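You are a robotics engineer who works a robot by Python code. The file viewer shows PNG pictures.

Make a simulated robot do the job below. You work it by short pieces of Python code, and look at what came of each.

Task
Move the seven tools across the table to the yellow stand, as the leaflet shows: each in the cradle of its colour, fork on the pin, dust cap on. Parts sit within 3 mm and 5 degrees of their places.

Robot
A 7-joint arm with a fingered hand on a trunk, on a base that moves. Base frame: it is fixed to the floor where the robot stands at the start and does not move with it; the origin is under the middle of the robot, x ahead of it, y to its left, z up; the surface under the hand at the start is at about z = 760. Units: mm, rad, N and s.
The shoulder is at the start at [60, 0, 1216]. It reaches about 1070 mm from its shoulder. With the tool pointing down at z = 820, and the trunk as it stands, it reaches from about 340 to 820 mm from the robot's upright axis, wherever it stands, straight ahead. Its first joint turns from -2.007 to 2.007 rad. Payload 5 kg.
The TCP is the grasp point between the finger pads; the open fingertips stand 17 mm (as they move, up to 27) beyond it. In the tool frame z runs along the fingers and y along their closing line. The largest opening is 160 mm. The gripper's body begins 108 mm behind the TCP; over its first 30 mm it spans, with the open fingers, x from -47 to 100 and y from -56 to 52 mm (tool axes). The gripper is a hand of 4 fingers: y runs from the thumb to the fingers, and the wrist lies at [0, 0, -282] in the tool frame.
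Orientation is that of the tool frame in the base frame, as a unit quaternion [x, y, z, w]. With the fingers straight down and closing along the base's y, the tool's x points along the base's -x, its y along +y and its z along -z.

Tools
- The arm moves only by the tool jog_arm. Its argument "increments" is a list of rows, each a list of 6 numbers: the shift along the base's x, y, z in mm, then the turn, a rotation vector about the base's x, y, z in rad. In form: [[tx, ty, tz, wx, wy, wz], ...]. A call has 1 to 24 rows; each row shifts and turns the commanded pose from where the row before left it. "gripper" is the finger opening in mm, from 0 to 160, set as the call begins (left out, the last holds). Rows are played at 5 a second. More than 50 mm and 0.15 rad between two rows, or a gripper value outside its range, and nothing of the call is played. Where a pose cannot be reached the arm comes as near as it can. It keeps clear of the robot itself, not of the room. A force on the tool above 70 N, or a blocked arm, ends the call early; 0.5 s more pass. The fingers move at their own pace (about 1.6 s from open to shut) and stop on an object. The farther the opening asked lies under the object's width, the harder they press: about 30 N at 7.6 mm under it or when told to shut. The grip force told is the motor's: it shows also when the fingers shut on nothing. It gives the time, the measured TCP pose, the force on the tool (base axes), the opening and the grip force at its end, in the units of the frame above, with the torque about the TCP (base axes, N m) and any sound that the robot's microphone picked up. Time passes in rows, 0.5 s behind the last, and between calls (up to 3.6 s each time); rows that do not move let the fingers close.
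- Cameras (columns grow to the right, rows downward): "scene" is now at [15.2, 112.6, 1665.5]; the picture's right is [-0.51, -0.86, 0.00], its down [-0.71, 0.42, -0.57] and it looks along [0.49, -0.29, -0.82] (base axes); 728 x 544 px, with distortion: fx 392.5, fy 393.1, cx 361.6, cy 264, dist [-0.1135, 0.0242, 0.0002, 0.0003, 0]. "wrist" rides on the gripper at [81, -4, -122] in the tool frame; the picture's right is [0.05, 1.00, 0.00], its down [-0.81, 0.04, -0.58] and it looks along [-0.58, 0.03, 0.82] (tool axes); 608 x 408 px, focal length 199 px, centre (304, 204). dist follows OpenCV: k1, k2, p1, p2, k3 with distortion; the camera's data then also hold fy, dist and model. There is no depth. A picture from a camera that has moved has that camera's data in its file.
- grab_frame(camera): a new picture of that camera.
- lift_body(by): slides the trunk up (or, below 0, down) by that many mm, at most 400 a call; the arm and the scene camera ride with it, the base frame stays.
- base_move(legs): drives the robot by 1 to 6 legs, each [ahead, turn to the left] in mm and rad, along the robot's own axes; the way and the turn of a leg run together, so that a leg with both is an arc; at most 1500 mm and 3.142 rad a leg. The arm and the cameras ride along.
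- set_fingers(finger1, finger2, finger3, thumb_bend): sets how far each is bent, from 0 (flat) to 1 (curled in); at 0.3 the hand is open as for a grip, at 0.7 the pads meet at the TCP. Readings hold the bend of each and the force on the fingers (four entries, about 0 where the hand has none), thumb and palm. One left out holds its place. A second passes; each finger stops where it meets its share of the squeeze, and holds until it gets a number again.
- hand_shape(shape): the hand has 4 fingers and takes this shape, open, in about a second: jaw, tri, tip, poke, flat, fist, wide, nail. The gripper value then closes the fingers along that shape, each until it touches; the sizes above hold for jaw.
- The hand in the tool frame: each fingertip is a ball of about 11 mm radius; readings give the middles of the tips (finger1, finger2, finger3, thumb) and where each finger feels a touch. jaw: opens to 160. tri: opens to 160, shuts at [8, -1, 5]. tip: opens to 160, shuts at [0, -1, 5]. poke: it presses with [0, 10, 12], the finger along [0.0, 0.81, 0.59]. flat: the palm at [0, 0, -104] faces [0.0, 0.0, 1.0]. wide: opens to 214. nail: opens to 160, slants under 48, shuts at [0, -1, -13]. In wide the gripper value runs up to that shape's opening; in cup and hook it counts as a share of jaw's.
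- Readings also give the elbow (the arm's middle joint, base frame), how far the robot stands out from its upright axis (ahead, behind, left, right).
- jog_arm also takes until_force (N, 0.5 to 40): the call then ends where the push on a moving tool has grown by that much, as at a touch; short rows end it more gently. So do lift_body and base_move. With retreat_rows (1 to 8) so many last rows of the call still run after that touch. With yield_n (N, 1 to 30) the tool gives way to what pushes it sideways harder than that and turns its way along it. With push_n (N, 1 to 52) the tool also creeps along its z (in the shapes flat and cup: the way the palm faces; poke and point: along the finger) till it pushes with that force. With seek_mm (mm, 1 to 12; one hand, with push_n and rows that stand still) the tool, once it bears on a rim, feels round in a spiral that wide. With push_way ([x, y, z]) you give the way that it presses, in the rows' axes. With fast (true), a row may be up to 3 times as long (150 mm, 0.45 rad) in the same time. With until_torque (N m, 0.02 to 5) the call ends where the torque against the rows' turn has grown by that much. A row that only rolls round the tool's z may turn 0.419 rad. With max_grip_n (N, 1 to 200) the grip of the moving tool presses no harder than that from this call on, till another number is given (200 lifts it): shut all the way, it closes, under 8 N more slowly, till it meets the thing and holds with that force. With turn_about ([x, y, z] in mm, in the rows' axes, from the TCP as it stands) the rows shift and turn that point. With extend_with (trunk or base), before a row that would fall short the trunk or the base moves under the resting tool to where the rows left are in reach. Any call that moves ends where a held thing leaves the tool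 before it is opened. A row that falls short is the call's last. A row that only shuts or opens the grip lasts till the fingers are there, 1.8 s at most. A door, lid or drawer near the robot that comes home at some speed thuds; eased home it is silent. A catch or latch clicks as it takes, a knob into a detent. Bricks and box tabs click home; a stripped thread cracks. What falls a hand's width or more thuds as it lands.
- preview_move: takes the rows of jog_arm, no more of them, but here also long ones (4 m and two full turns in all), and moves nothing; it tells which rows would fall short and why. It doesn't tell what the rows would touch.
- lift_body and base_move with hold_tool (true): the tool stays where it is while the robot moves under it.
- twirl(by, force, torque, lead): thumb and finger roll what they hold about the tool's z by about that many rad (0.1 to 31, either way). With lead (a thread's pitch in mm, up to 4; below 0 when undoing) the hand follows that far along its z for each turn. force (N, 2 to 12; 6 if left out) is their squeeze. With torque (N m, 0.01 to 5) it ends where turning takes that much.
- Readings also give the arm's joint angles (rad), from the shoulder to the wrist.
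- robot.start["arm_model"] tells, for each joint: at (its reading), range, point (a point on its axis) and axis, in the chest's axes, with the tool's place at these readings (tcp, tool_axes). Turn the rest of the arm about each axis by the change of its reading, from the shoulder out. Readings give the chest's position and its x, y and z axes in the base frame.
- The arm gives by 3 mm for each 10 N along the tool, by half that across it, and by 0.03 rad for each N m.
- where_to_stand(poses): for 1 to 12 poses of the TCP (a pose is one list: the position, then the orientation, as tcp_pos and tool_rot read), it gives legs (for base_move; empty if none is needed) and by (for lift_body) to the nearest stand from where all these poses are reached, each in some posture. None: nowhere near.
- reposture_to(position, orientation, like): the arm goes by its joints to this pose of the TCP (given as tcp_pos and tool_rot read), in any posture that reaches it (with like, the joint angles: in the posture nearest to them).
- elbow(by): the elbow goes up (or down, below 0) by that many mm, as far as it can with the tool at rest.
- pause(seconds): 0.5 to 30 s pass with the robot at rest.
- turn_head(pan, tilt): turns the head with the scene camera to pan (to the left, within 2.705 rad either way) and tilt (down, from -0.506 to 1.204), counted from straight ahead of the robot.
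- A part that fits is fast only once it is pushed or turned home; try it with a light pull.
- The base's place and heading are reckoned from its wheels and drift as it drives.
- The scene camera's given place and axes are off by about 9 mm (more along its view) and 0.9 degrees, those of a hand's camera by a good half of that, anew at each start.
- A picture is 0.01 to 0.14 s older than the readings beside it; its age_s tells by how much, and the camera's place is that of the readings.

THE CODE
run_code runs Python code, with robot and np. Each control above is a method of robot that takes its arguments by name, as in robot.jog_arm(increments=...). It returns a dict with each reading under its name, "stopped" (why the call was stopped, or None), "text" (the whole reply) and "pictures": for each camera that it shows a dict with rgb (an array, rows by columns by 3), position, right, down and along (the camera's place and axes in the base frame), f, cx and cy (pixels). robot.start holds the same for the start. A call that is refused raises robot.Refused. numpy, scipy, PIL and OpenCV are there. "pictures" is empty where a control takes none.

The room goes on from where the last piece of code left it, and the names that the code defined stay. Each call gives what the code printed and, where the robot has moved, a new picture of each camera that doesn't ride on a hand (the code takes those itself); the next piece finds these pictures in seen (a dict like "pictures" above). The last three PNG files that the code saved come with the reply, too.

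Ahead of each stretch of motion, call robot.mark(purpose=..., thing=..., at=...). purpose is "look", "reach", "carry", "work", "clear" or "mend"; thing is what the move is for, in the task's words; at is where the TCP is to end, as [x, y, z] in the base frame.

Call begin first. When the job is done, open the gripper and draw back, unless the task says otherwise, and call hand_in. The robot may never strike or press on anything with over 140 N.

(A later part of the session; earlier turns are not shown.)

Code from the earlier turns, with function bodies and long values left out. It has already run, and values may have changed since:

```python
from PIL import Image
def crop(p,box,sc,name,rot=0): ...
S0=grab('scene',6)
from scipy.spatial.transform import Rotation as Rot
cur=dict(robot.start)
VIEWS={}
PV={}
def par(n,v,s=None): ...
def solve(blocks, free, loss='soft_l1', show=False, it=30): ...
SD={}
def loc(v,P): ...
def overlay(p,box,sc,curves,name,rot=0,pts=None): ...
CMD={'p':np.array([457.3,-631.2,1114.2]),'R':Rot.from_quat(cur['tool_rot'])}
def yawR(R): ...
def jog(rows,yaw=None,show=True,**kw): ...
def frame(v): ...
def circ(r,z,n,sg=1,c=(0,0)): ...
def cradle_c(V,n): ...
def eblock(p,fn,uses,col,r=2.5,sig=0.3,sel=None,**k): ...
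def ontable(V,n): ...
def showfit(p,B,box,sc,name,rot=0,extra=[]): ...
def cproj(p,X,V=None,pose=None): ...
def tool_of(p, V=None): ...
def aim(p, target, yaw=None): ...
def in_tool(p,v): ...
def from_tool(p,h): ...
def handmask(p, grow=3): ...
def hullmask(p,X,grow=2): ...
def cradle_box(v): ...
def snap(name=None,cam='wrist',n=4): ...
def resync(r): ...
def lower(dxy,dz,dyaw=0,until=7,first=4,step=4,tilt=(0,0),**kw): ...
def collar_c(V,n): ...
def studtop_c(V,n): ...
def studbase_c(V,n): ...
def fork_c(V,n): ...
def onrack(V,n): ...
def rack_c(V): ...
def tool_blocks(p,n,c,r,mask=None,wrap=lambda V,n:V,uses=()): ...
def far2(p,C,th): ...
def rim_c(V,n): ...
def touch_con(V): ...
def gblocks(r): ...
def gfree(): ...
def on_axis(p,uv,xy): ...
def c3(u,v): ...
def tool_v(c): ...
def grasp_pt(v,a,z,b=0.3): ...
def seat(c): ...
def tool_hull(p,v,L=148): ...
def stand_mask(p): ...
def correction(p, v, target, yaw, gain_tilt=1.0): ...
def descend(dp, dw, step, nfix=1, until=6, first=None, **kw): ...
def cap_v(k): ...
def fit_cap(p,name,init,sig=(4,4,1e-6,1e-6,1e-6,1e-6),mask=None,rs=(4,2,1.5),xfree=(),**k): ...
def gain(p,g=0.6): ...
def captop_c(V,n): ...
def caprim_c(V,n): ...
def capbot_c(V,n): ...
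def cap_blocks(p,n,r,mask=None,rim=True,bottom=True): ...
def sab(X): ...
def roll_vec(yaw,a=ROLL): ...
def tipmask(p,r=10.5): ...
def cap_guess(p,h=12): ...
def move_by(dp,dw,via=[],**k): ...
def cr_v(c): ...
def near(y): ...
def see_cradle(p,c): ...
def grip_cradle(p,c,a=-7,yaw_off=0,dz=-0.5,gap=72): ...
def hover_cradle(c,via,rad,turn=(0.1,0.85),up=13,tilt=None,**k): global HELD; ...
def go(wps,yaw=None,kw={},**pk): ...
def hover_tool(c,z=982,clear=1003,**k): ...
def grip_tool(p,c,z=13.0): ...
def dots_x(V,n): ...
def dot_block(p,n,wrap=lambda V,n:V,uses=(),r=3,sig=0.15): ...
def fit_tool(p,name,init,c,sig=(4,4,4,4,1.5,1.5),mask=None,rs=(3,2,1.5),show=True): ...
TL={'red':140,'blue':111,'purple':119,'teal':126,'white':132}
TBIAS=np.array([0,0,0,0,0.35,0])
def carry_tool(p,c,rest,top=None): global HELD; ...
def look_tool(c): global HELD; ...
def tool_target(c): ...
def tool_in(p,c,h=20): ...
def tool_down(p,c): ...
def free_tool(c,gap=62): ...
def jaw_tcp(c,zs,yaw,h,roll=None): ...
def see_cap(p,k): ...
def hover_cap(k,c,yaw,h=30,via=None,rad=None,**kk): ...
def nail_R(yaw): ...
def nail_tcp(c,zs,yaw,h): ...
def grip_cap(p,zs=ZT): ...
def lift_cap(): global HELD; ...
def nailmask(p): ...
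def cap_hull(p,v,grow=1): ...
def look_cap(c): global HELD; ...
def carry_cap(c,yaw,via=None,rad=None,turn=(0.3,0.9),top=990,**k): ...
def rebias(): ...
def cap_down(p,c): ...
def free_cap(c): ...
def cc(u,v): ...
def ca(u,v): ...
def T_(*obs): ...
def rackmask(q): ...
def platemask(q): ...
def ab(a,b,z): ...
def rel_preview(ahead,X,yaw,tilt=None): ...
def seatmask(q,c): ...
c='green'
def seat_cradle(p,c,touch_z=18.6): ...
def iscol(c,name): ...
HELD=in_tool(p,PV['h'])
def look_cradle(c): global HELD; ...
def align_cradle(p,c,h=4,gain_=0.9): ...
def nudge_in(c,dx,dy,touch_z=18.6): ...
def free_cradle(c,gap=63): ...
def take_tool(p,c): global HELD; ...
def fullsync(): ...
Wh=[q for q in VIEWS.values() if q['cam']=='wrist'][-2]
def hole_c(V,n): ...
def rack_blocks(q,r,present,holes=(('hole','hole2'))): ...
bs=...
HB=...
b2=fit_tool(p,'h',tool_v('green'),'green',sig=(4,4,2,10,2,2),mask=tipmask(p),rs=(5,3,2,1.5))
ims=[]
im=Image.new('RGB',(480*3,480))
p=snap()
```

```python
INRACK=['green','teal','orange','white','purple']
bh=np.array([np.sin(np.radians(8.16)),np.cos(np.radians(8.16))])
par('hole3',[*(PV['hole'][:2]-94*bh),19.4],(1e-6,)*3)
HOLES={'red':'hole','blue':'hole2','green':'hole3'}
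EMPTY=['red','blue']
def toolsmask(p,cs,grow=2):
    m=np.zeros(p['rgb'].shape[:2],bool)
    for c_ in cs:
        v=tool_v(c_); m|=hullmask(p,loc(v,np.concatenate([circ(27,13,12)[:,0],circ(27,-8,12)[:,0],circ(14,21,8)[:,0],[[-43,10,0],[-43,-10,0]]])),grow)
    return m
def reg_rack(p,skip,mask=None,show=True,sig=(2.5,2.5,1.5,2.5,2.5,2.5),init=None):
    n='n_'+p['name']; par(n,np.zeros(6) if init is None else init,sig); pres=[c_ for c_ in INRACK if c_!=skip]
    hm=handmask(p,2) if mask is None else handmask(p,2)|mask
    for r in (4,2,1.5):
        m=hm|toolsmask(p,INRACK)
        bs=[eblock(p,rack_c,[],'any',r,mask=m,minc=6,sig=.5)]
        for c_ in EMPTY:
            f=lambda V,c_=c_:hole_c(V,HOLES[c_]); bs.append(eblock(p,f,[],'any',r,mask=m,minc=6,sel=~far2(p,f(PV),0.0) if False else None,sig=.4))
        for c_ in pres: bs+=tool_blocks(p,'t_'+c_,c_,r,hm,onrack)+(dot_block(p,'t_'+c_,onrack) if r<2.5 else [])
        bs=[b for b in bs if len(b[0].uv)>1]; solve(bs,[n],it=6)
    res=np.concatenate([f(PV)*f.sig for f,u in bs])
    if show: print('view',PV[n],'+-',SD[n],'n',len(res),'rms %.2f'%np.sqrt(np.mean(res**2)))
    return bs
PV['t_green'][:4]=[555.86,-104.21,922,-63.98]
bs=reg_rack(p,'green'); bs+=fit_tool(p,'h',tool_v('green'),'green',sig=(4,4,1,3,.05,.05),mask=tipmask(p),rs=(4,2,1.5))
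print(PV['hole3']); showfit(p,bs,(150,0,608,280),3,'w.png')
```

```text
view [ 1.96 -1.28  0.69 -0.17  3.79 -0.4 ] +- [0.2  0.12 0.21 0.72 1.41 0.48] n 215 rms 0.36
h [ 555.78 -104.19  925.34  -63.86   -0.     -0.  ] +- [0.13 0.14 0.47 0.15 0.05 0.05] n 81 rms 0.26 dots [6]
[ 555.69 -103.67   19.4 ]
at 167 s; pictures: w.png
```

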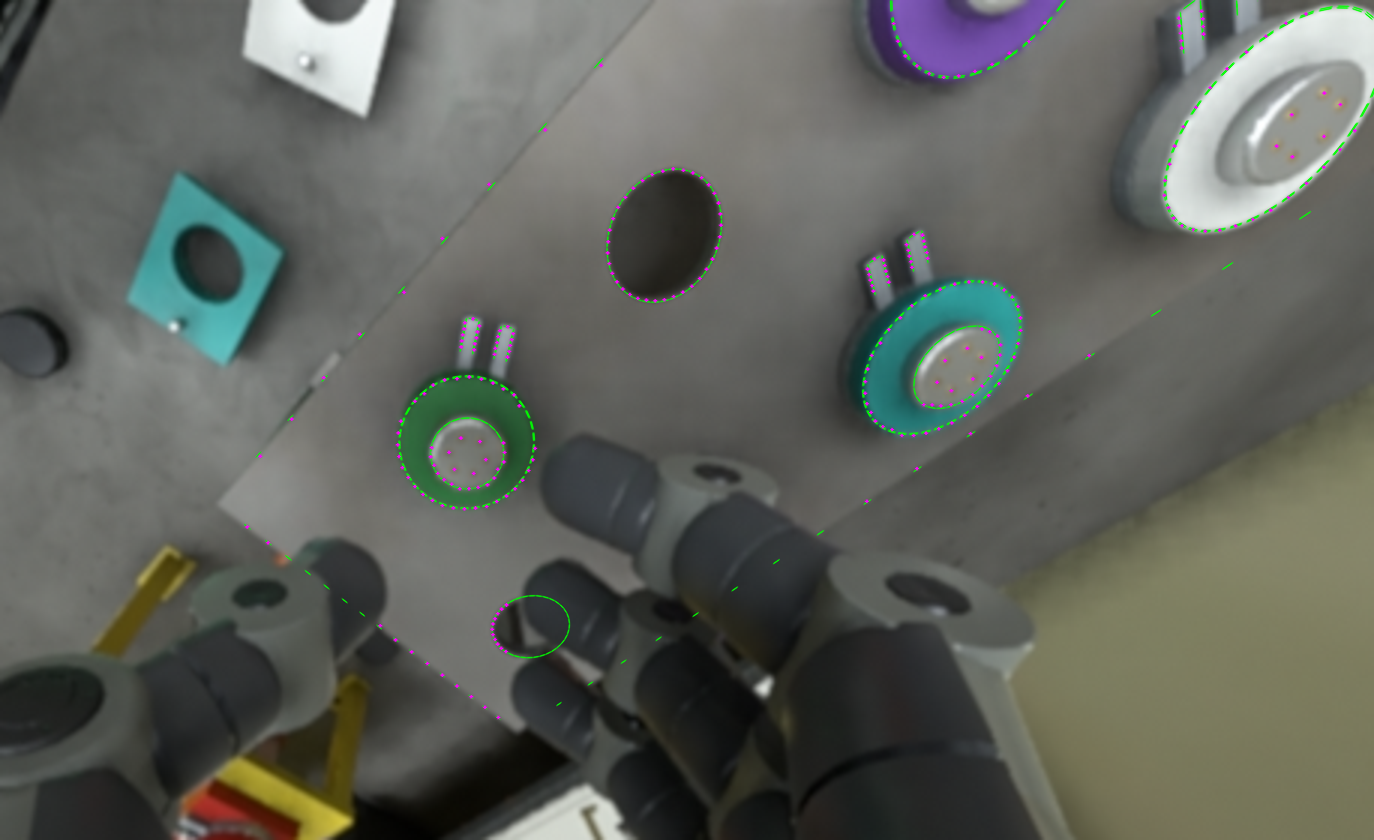

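```python
c='green'
def grip_tool2(p,c,z=13.0,kw={},vmax=16,**k):
    v=PV['h'].copy(); v[2]=PV['zt'][0]+(v[2]-PV['zt'][0])*.5; g=grasp_pt(v,0,v[2]+z,b=-3); T=aim(p,g)
    via=[(T[0],T[1],T[2]+45)] if CMD['p'][2]-T[2]>70 else []
    r=go(via+[T],yaw=near(np.radians(v[3])),vmax=vmax,kw=kw,turn=(0,.6),**k)
    r=jog([[0]*6],gripper=33); print('  touch',r.get('touch'),r['finger forces'],r['mean force'])
    q=snap(n=6); v0=from_tool(q,(np.array([0,3,z]),in_tool(q,v)[1]))
    bs=reg_rack(q,c,init=PV['n_'+p['name']]*[1,1,1,0,0,0]); bs+=fit_tool(q,'h',v,c,mask=tipmask(q,8)); h=in_tool(q,PV['h']); print('  held',h[0],'moved',PV['h'][:3]-v[:3])
    return q,h,bs
robot.mark(purpose='mend',thing='green tool, back in its rack hole',at=[554,-104,938])
p,HELD,bs=grip_tool2(p,c,kw=dict(gripper=66),vmax=22)
v=PV['h']+TBIAS; hc_=PV['hole3'][:2]
print('axis - hole',[ (z,np.round(loc(v,[0,0,-z])[:2]-hc_,1)) for z in (0,83,108)])
showfit(p,bs,(150,0,608,280),3,'w.png'); showfit(p,bs,(220,110,400,250),5,'g.png')
```

```text
t 169.2 tcp [550.7, -106.0, 937.0] yaw -63.3 F [0.6, -0.9, 0.9] T [0.01, 0.02, 0.02] gap 65.1 grip 0.2 stop None
   cmd [ 552.73 -105.06  936.93] -63.9 meas-cmd [-2.03 -0.94  0.07] [3.81 2.34 8.99] q [-0.354, 0.501, 0.246, 2.135, -0.384, 0.616, -0.051]
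t 170.5 tcp [550.7, -106.3, 937.0] yaw -63.5 F [-0.7, 0.3, 0.6] T [0.05, -0.08, 0.02] gap 41.2 grip 29.7 stop None
   cmd [ 552.73 -105.06  936.93] -63.9 meas-cmd [-2.03 -1.24  0.07] [5.51 1.28 6.24] q [-0.354, 0.501, 0.244, 2.136, -0.384, 0.613, -0.049]
  touch [[22.6, 17.9, 4.0], [0.9, 31.6, 5.9], [-23.4, 16.8, 3.5], [1.6, -19.6, 3.4]] [4.4, 16.1, 2.0, 0.1, 22.5, 0.1] [-0.03, -0.35, -0.06]
view [ 1.69 -0.23  0.07 -1.86  1.46 -0.51] +- [0.08 0.07 0.14 0.83 1.4  0.64] n 104 rms 0.31
h [ 557.55 -102.68  926.37  -64.44   -1.12    2.14] +- [0.14 0.17 0.22 0.18 0.22 0.32] n 63 rms 0.25 dots [6]
  held [ 0.44  5.41 10.23] moved [1.77 1.51 1.23]
axis - hole [(0, array([1.9, 1. ])), (83, array([-1.2, -0.1])), (108, array([-2.2, -0.5]))]
at 170 s; pictures: scene, w.png, g.png
```

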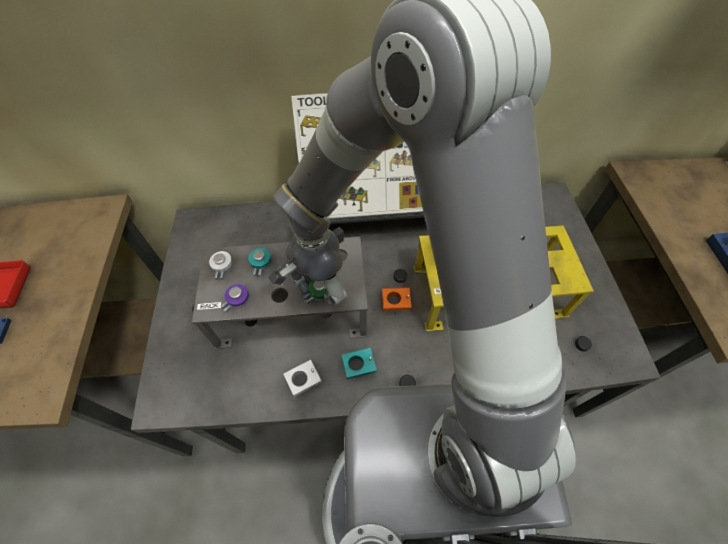

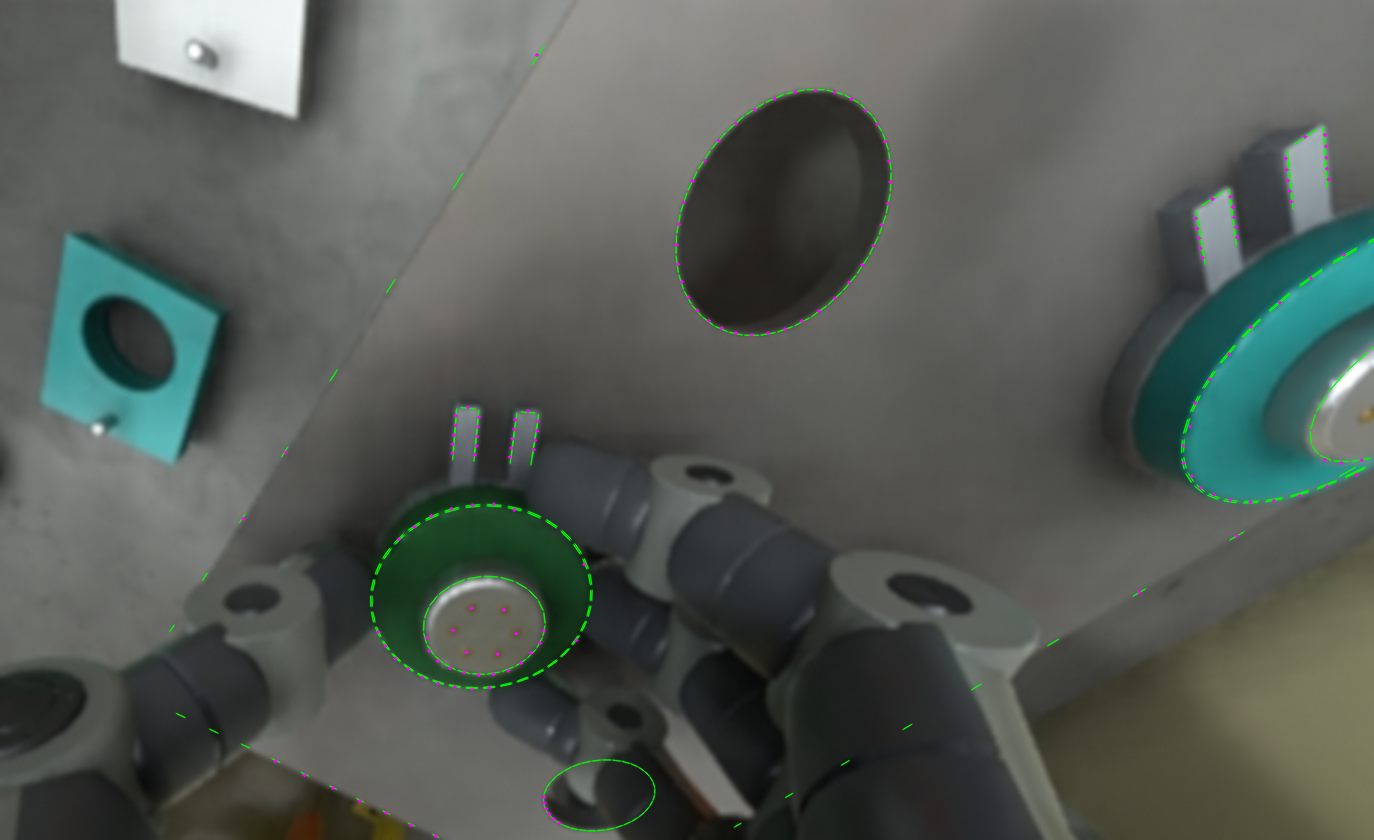

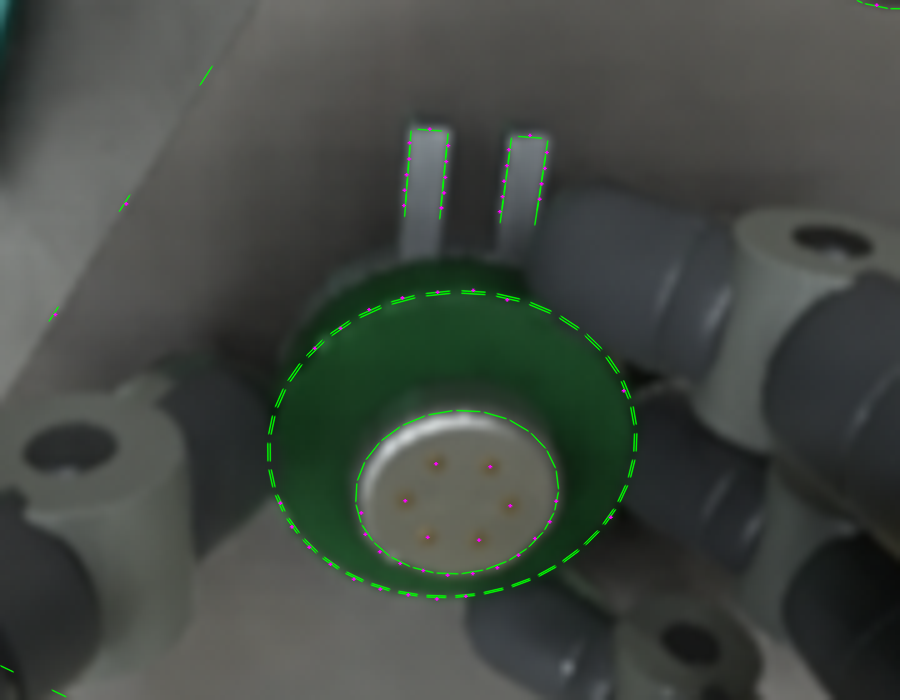

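```python
def look_rack(c,init=None):
    global HELD
    q=snap(n=6); v=from_tool(q,HELD); L=TL[c]+7.5
    bs=reg_rack(q,c,mask=tool_hull(q,v,L),init=init); bs+=fit_tool(q,'h',from_tool(q,HELD),c,mask=tipmask(q,8)); HELD=in_tool(q,PV['h'])
    v=PV['h']+TBIAS; hc_=PV[HOLES[c]][:2]; print('  held',HELD[0],'axis - hole',[(z,np.round(loc(v,[0,0,-z])[:2]-hc_,1)) for z in (0,round(L*.75),L)])
    showfit(q,bs,(150,0,608,280),3,'w.png'); return q,bs
o,yw=seat(c)
robot.mark(purpose='carry',thing='green tool',at=[o[0],o[1],938])
v=PV['h']+TBIAS; dp,dw=correction(p,v,[*PV['hole3'][:2],v[2]+6],v[3],0.45); print(dp,np.degrees(dw))
r=jog([[*(dp*.4),*(dw*.4)],[*(dp*.6),*(dw*.6)]]+[[0,0,s,0,0,0] for s in (9,13,14,8)])
print(r.get('touch'),r['finger forces'])
p,bs=look_rack(c,init=PV['n_'+p['name']]*[1,1,1,0,0,0])
```

```text
[-2.03 -1.05  5.9 ] [ 0.35 -0.96 -0.  ]
t 172.2 tcp [548.9, -108.0, 986.9] yaw -63.5 F [-0.5, -0.9, -3.8] T [0.02, 0.01, 0.01] gap 39.7 grip 27.3 stop None
   cmd [ 550.71 -106.12  986.84] -63.9 meas-cmd [-1.81 -1.88  0.06] [1.53 2.57 6.26] q [-0.316, 0.377, 0.283, 2.149, -0.36, 0.717, -0.122]
[[23.1, 18.0, 3.9], [1.0, 31.4, 6.4], [-22.8, 15.8, 2.3], [2.5, -19.9, 2.9]] [4.4, 16.3, 2.2, 0.0, 21.7, 0.1]
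view [ 2.82 -0.58  0.38 -2.19  2.4  -1.32] +- [0.14 0.12 0.19 1.02 1.45 0.69] n 148 rms 0.37
h [ 555.42 -104.36  976.72  -64.5    -0.1     1.25] +- [0.14 0.17 0.22 0.16 0.22 0.27] n 62 rms 0.27 dots [6]
  held [ 0.55  5.17 10.98] axis - hole [(0, array([-0.3, -0.7])), (82, array([-2.1, -0.3])), (109.5, array([-2.7, -0.2]))]
at 172 s; pictures: scene, w.png
```

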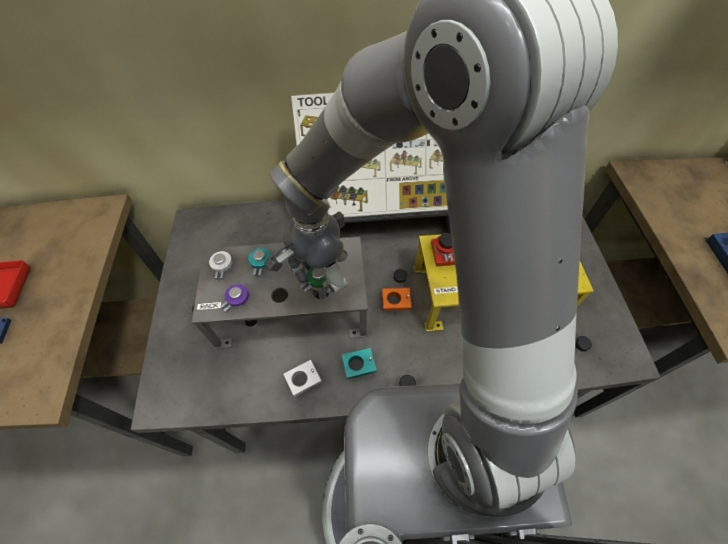

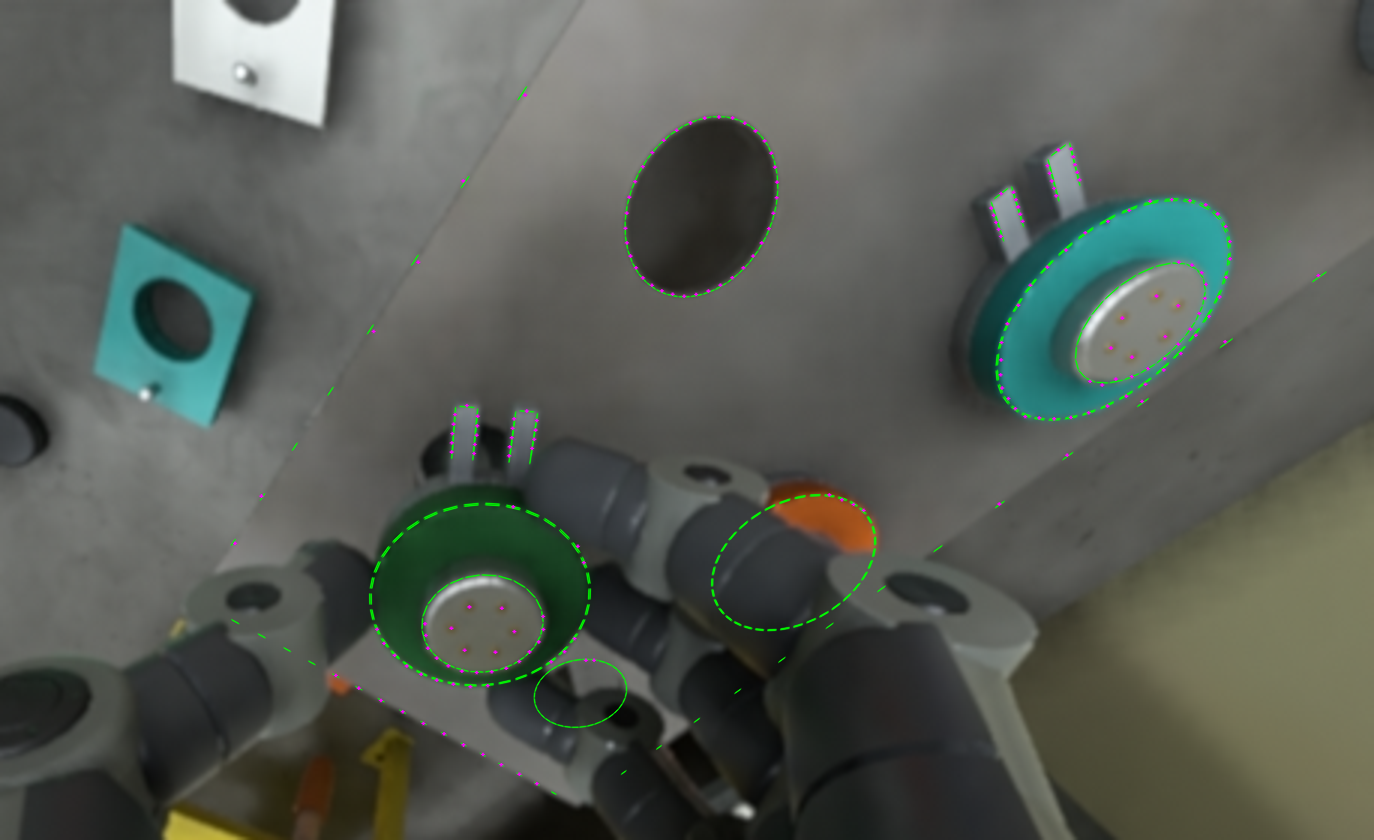

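```python
ps=snap(cam='scene',n=8); v=PV['h']+TBIAS
ax=loc(v,[[0,0,z] for z in np.linspace(0,-109,5)]); u,w=cproj(ps,ax[2]).astype(int)
hc3=hole_c(PV,'hole3')[:,0]; hc1=hole_c(PV,'hole')[:,0]
a=overlay(ps,(u-55,w-35,u+25,w+35),10,[(cproj(ps,ax),(0,255,255)),(cproj(ps,np.vstack([hc3,hc3[:1]])),(0,255,0)),(cproj(ps,np.vstack([hc1,hc1[:1]])),(0,255,0))],None)
b=overlay(ps,(u-55,w-35,u+25,w+35),10,[],None)
im=Image.new('RGB',(a.width*2,a.height)); im.paste(a,(0,0)); im.paste(b,(a.width,0)); im.save('t.png')
```

```text
at 172 s; pictures: t.png
```

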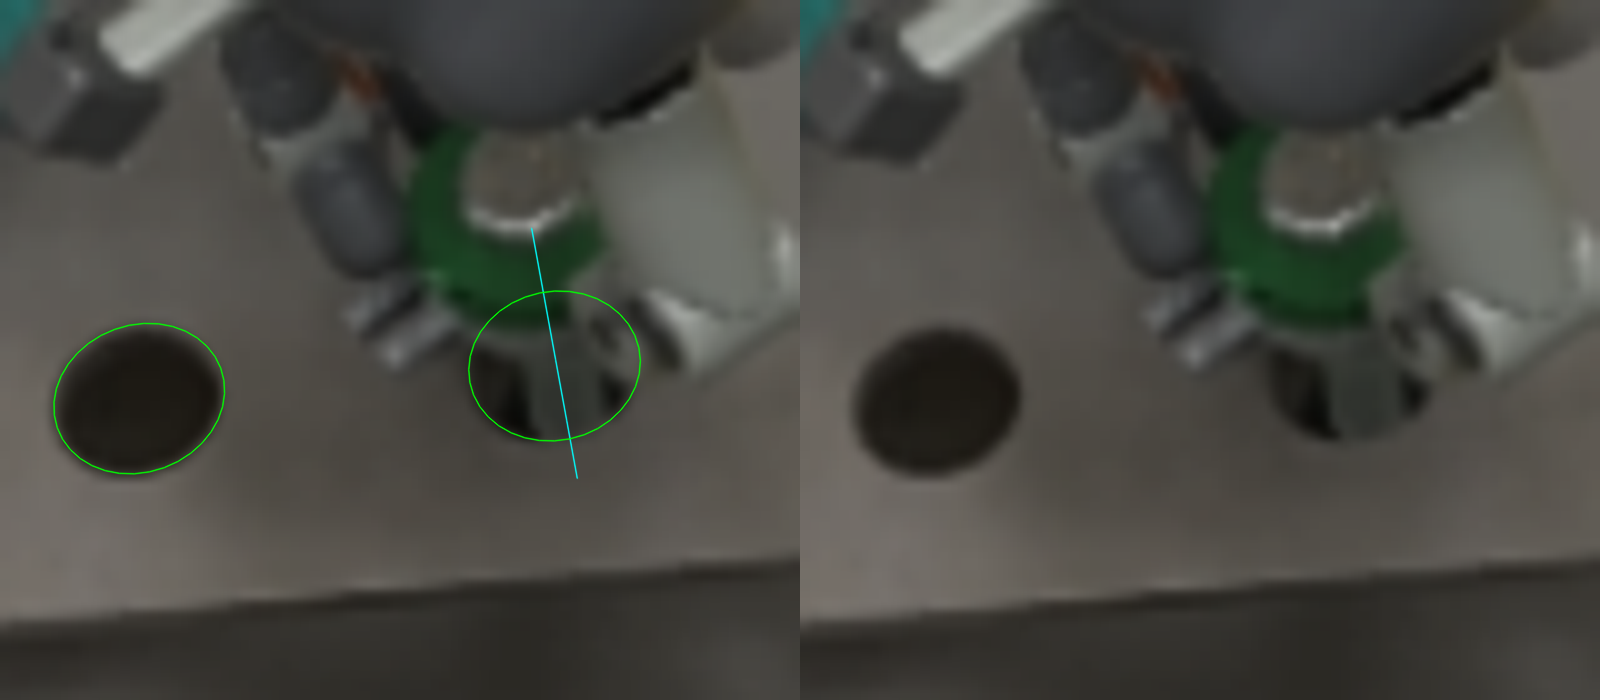

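```python
def draw_out(p,c,zhead=None,gain_=0.7,until=4.5):
    v=PV['h']+TBIAS; L=TL[c]+7.5; zh=zhead or L*.82; hc_=PV[HOLES[c]][:2]
    t,R=tool_of(p); o_,M=frame(v); Mt=frame([0,0,0,v[3],v[4]*(1-gain_),v[5]*(1-gain_)])[1]; D=Mt@M.T
    X=loc(v,[0,0,-zh]); dp=np.array([hc_[0],hc_[1],X[2]])+D@(t-X)-t; dw=Rot.from_matrix(D).as_rotvec(); print('  fix',dp,np.degrees(dw))
    rest=917.4+9-(v[2]-L)-4; n=int(np.ceil(rest/9))
    rows=[[dp[0]*.5,dp[1]*.5,2,*(dw*.5)]]*2+[[0,0,rest/n,0,0,0]]*n
    r=jog(rows,until_force=until); print('  touch',r.get('touch'),r['finger forces'])
    if r['stopped']: resync(r)
    return r
r=draw_out(p,c)
p,bs=look_rack(c,init=PV['n_'+p['name']]*[1,1,1,0,0,0])
```

```text
fix [ 0.7   0.6  -0.04] [-0.18 -0.88 -0.  ]
t 175.2 tcp [548.6, -106.9, 1046.2] yaw -63.5 F [-0.5, 0.6, -4.3] T [-0.02, 0.02, 0.01] gap 39.7 grip 26.0 stop None
   cmd [ 551.4  -105.51 1046.01] -63.9 meas-cmd [-2.8  -1.39  0.19] [0.55 3.89 6.18] q [-0.3, 0.258, 0.305, 2.122, -0.353, 0.871, -0.204]
  touch [[23.2, 18.1, 3.3], [0.8, 31.0, 7.2], [-22.7, 15.8, 3.4], [2.2, -20.7, 5.0]] [3.9, 15.0, 1.5, 0.0, 18.6, 0.1]
view [ 2.68 -0.46  0.24  0.32 -0.19 -0.4 ] +- [0.24 0.22 0.31 1.46 1.67 0.75] n 161 rms 0.34
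h [ 555.9  -103.26 1035.01  -64.72   -0.22    0.97] +- [0.15 0.18 0.23 0.17 0.28 0.26] n 63 rms 0.44 dots [6]
  held [ 0.62  4.78 11.03] axis - hole [(0, array([0.2, 0.4])), (82, array([-1.2,  0.6])), (109.5, array([-1.6,  0.7]))]
at 175 s; pictures: scene, w.png
```

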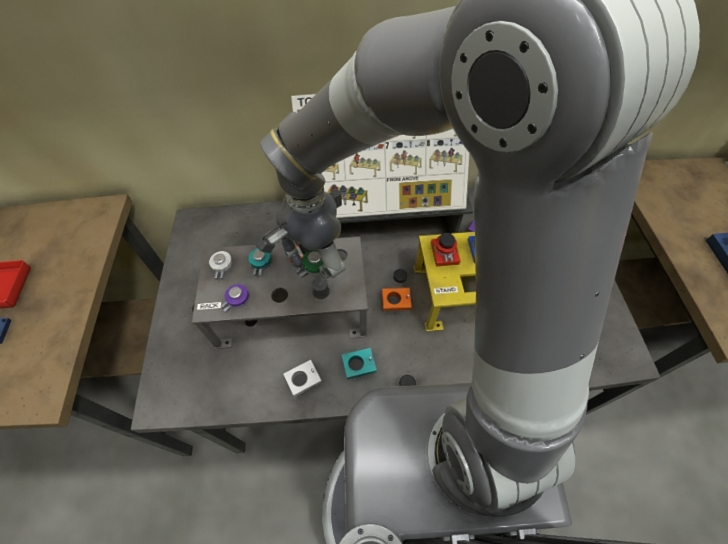

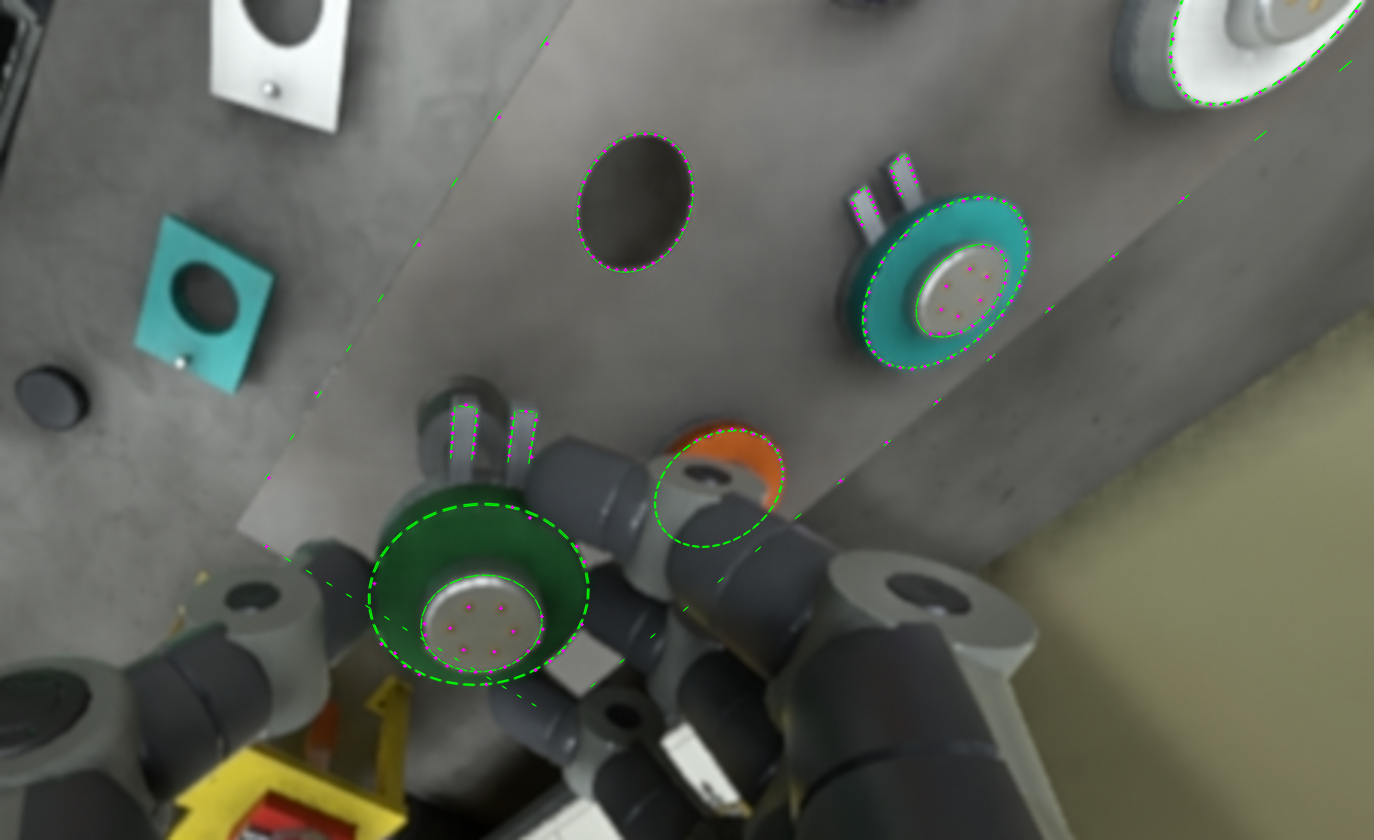

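```python
def carry_tool2(p,c,top=None,via=[],vmax=40,**k):
    v=PV['h']+TBIAS; L=TL[c]; o,yw=seat(c)
    dp2,dw2=correction(p,v,o+[0,0,7.5+L+20],yw,0.8); T=CMD['p']+dp2; top=top or 938+L+58
    r=move_by(dp2,dw2,via=[(CMD['p'][0],CMD['p'][1],top)]+[(x,y,top) for x,y in via]+[(T[0],T[1],top)],vmax=vmax,rad=[45]+[80]*len(via)+[30],turn=(.08,.9),**k)
    print('  touch',r.get('touch'),r['finger forces'])
    return look_tool(c)
INRACK.remove('green'); EMPTY.append('green')
p,bs=carry_tool2(p,c)
```

```text
t 179.2 tcp [575.4, -610.8, 1059.9] yaw -6.9 F [-0.1, -0.2, -3.8] T [-0.01, -0.03, 0.0] gap 38.1 grip 20.8 stop None
   cmd [ 579.62 -609.55 1057.9 ] -6.9 meas-cmd [-4.22 -1.25  2.  ] [-5.26  0.42 -0.49] q [0.531, 0.492, 0.059, 1.703, -0.284, 1.117, -2.44]
  touch [[23.2, 17.2, 4.3], [0.2, 29.3, 7.1], [-21.9, 15.8, 3.1], [1.6, -22.4, 3.1]] [2.4, 13.4, 0.4, 0.0, 14.8, 0.0]
view [ 1.32 -0.97  0.33 -0.38 -0.62 -2.17] +- [0.27 0.15 0.13 0.66 1.57 0.41] n 132 rms 0.12
h [ 577.74 -606.88 1049.21   -8.33    1.79    0.51] +- [0.2  0.12 0.23 0.21 0.35 0.27] n 61 rms 0.28 dots [6]
  tip [-3.15  2.   22.33] top [ -2.18  -2.09 131.75] yaw -0.609016152549148
at 179 s; pictures: scene, t.png
```

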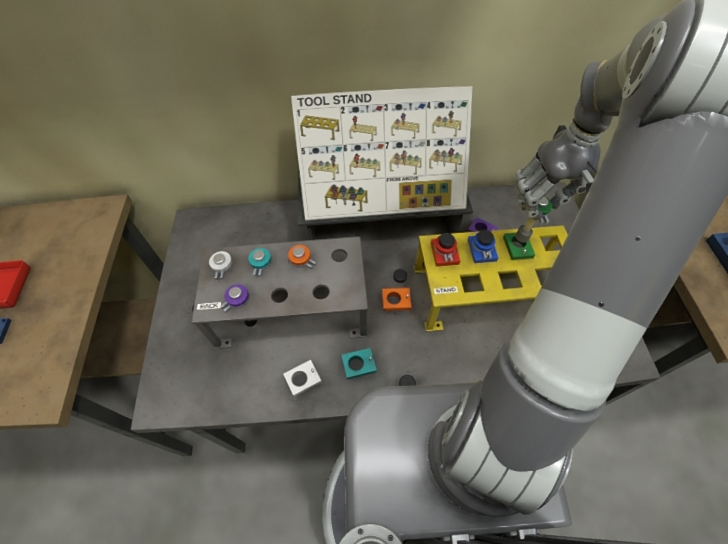

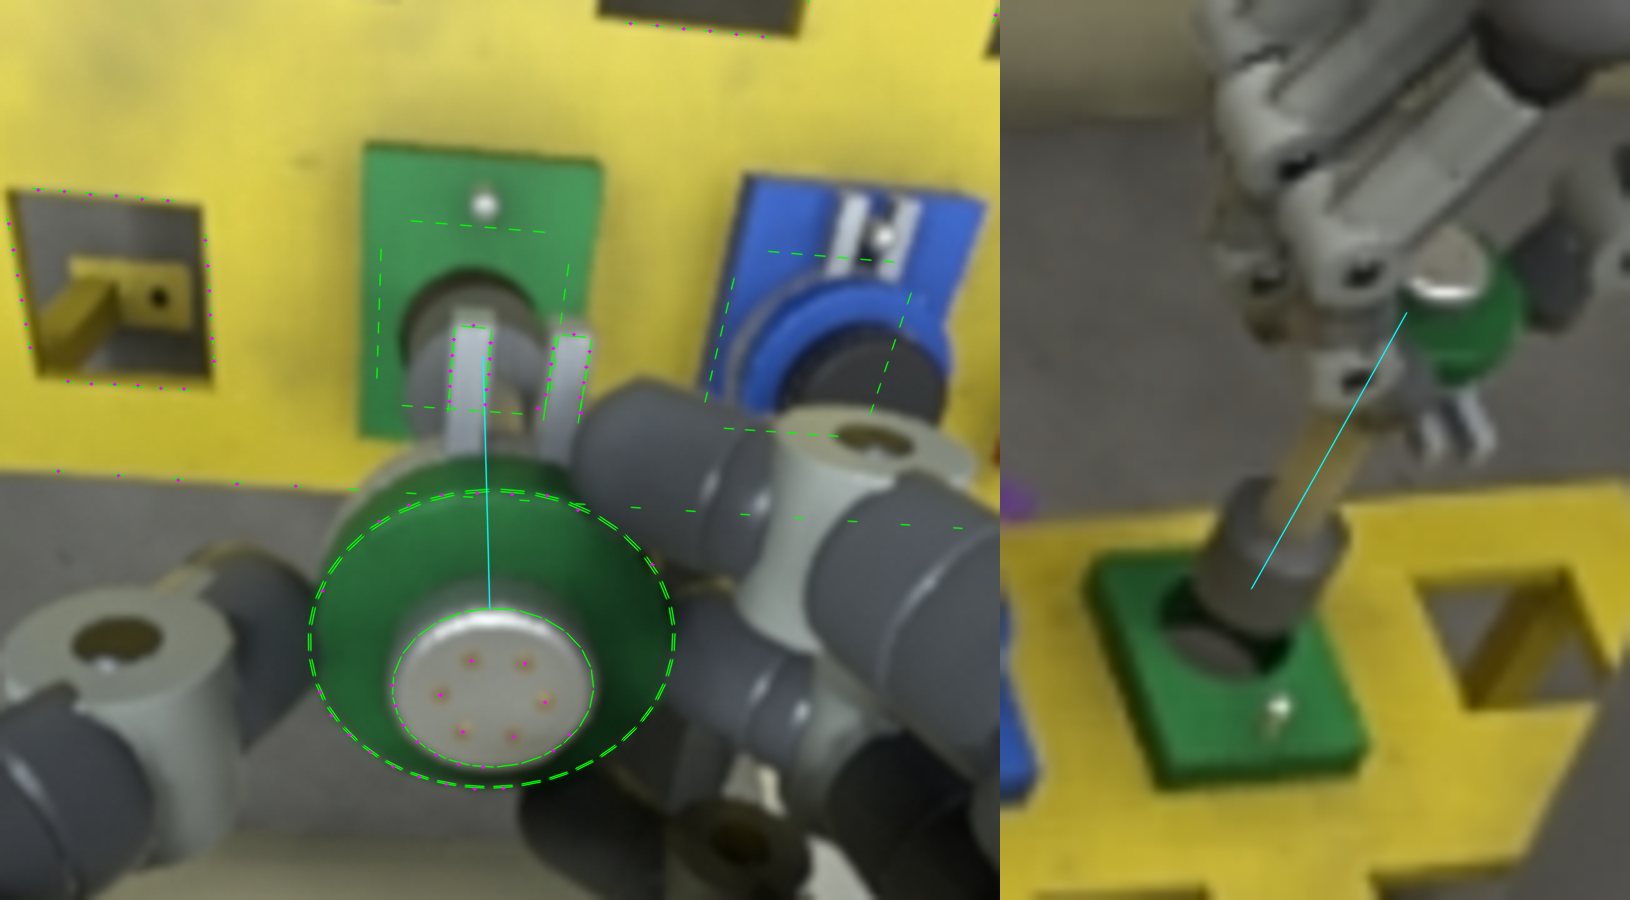

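```python
def tool_in(p,c,h=20,until=4.5):
    o,yw=tool_target(c); v=PV['h']+TBIAS; L=TL[c]+7.5
    dp,dw=correction(p,v,o+[0,0,7.5+h],yw,0.8)
    dp[:2]+=0.2*(v[:2]-loc(v,[0,0,-L])[:2])*.8      # keep the tip, not the top, on the axis
    r=descend(dp,dw,10,3,until=until,first=2.5)
    if r['stopped']: print('STOP')
    print('  touch',r.get('touch'),r['finger forces'])
    return look_tool(c)
p,bs=tool_in(p,c)
```

```text
t 184.2 tcp [581.0, -609.6, 952.8] yaw -6.3 F [-0.2, -0.4, -3.2] T [-0.01, -0.01, -0.01] gap 38.1 grip 21.1 stop None
   cmd [ 582.12 -607.77  953.79] -6.2 meas-cmd [-1.12 -1.83 -0.99] [ 0.05  0.96 -1.57] q [0.522, 0.646, 0.065, 1.77, -0.232, 0.829, -2.332]
  touch [[22.6, 16.6, 4.3], [-0.1, 30.4, 7.0], [-22.1, 15.9, 3.5], [1.7, -21.8, 4.2]] [2.3, 13.4, 0.4, 0.0, 14.7, 0.0]
view [ 0.11 -0.46 -0.74  0.51 -0.33 -0.85] +- [0.07 0.07 0.08 0.45 1.18 0.31] n 93 rms 0.11
h [ 580.83 -605.57  942.16   -8.1     0.33    0.3 ] +- [0.21 0.12 0.23 0.21 0.34 0.33] n 59 rms 0.25 dots [6]
  tip [  0.34   0.54 -84.8 ] top [ 0.91 -0.77 24.69] yaw -0.3738183724741022
at 184 s; pictures: scene, t.png
```

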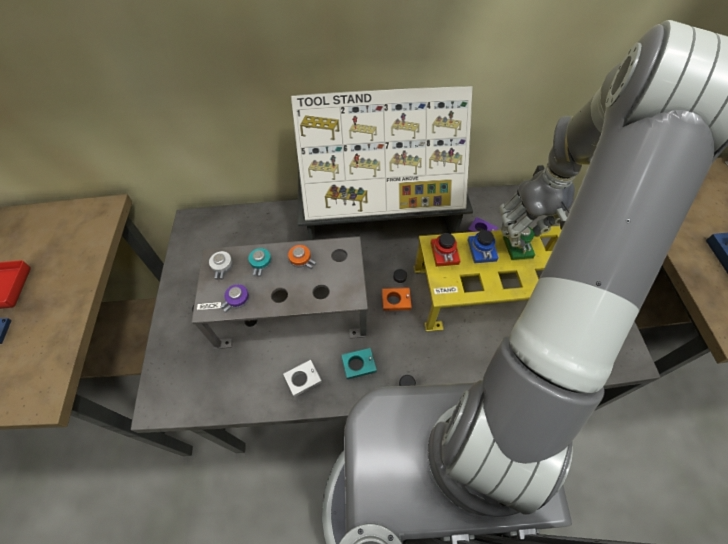

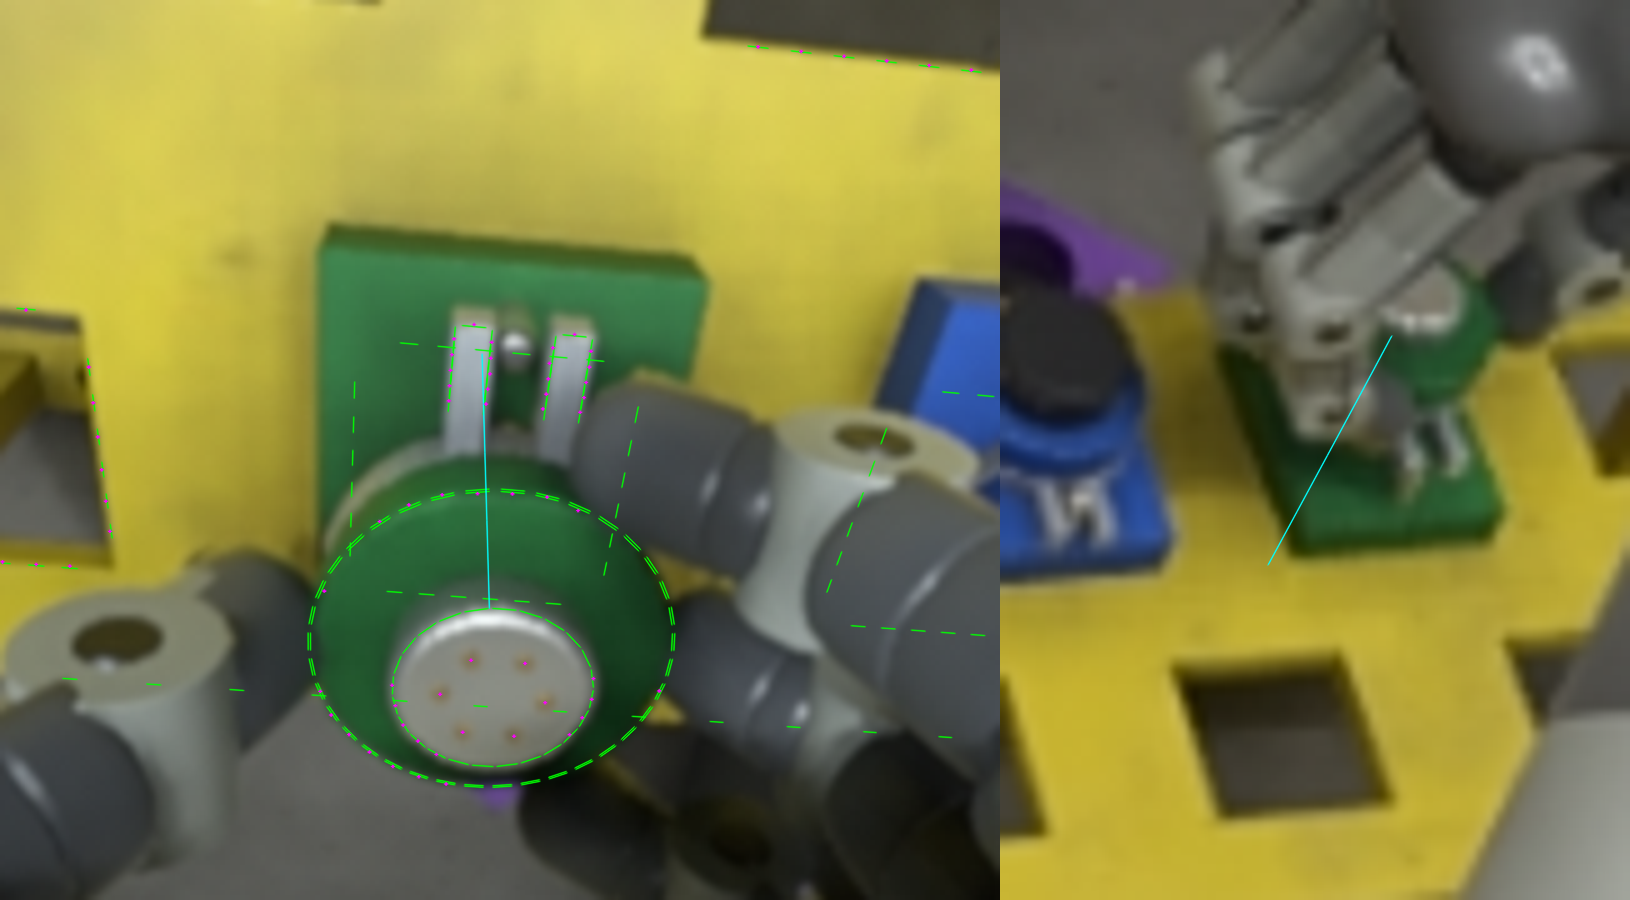

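```python
p,bs=tool_down(p,c)
p,bs=free_tool(c)
```

```text
t 185.6 tcp [579.2, -608.5, 936.3] yaw -5.9 F [-1.0, 0.1, -1.2] T [0.04, 0.01, 0.0] gap 38.1 grip 21.0 stop None
   cmd [ 581.39 -606.9   935.43] -5.8 meas-cmd [-2.19 -1.6   0.87] [ 2.35  6.96 -0.1 ] q [0.517, 0.67, 0.061, 1.78, -0.232, 0.784, -2.314]
view [ 0.14  0.64 -0.14  1.54  0.12  1.08] +- [0.06 0.06 0.08 0.48 1.18 0.34] n 83 rms 0.12
h [ 579.53 -604.27  925.5    -7.27    0.49    0.06] +- [0.21 0.15 0.24 0.25 0.41 0.44] n 55 rms 0.30 dots [6]
  tip [  -0.51    2.13 -101.45] top [-0.39  0.53  8.03] yaw 0.4500371416454403
  above seat 0.5
t 187.1 tcp [578.4, -608.3, 935.9] yaw -5.9 F [0.0, 0.3, -0.5] T [0.0, 0.0, -0.02] gap 61.1 grip 0.0 stop None
   cmd [ 581.39 -606.9   935.43] -5.8 meas-cmd [-2.99 -1.4   0.47] [ 2.35  6.96 -0.1 ] q [0.517, 0.67, 0.061, 1.78, -0.232, 0.782, -2.314]
view [ 0.81  1.9   1.47  1.06 -1.11 -1.  ] +- [0.06 0.06 0.09 0.47 1.22 0.33] n 81 rms 0.12
u_green [ 579.59 -604.46  925.4    -7.57    0.05    0.07] +- [0.17 0.08 0.2  0.14 0.21 0.21] n 67 rms 0.36 dots [6]
  rests: vs cradle [-0.34  0.34  7.94] vs slot [-1.12  0.33 24.19] yaw 0.5738045149518056
at 187 s; pictures: scene, t.png, u.png
```

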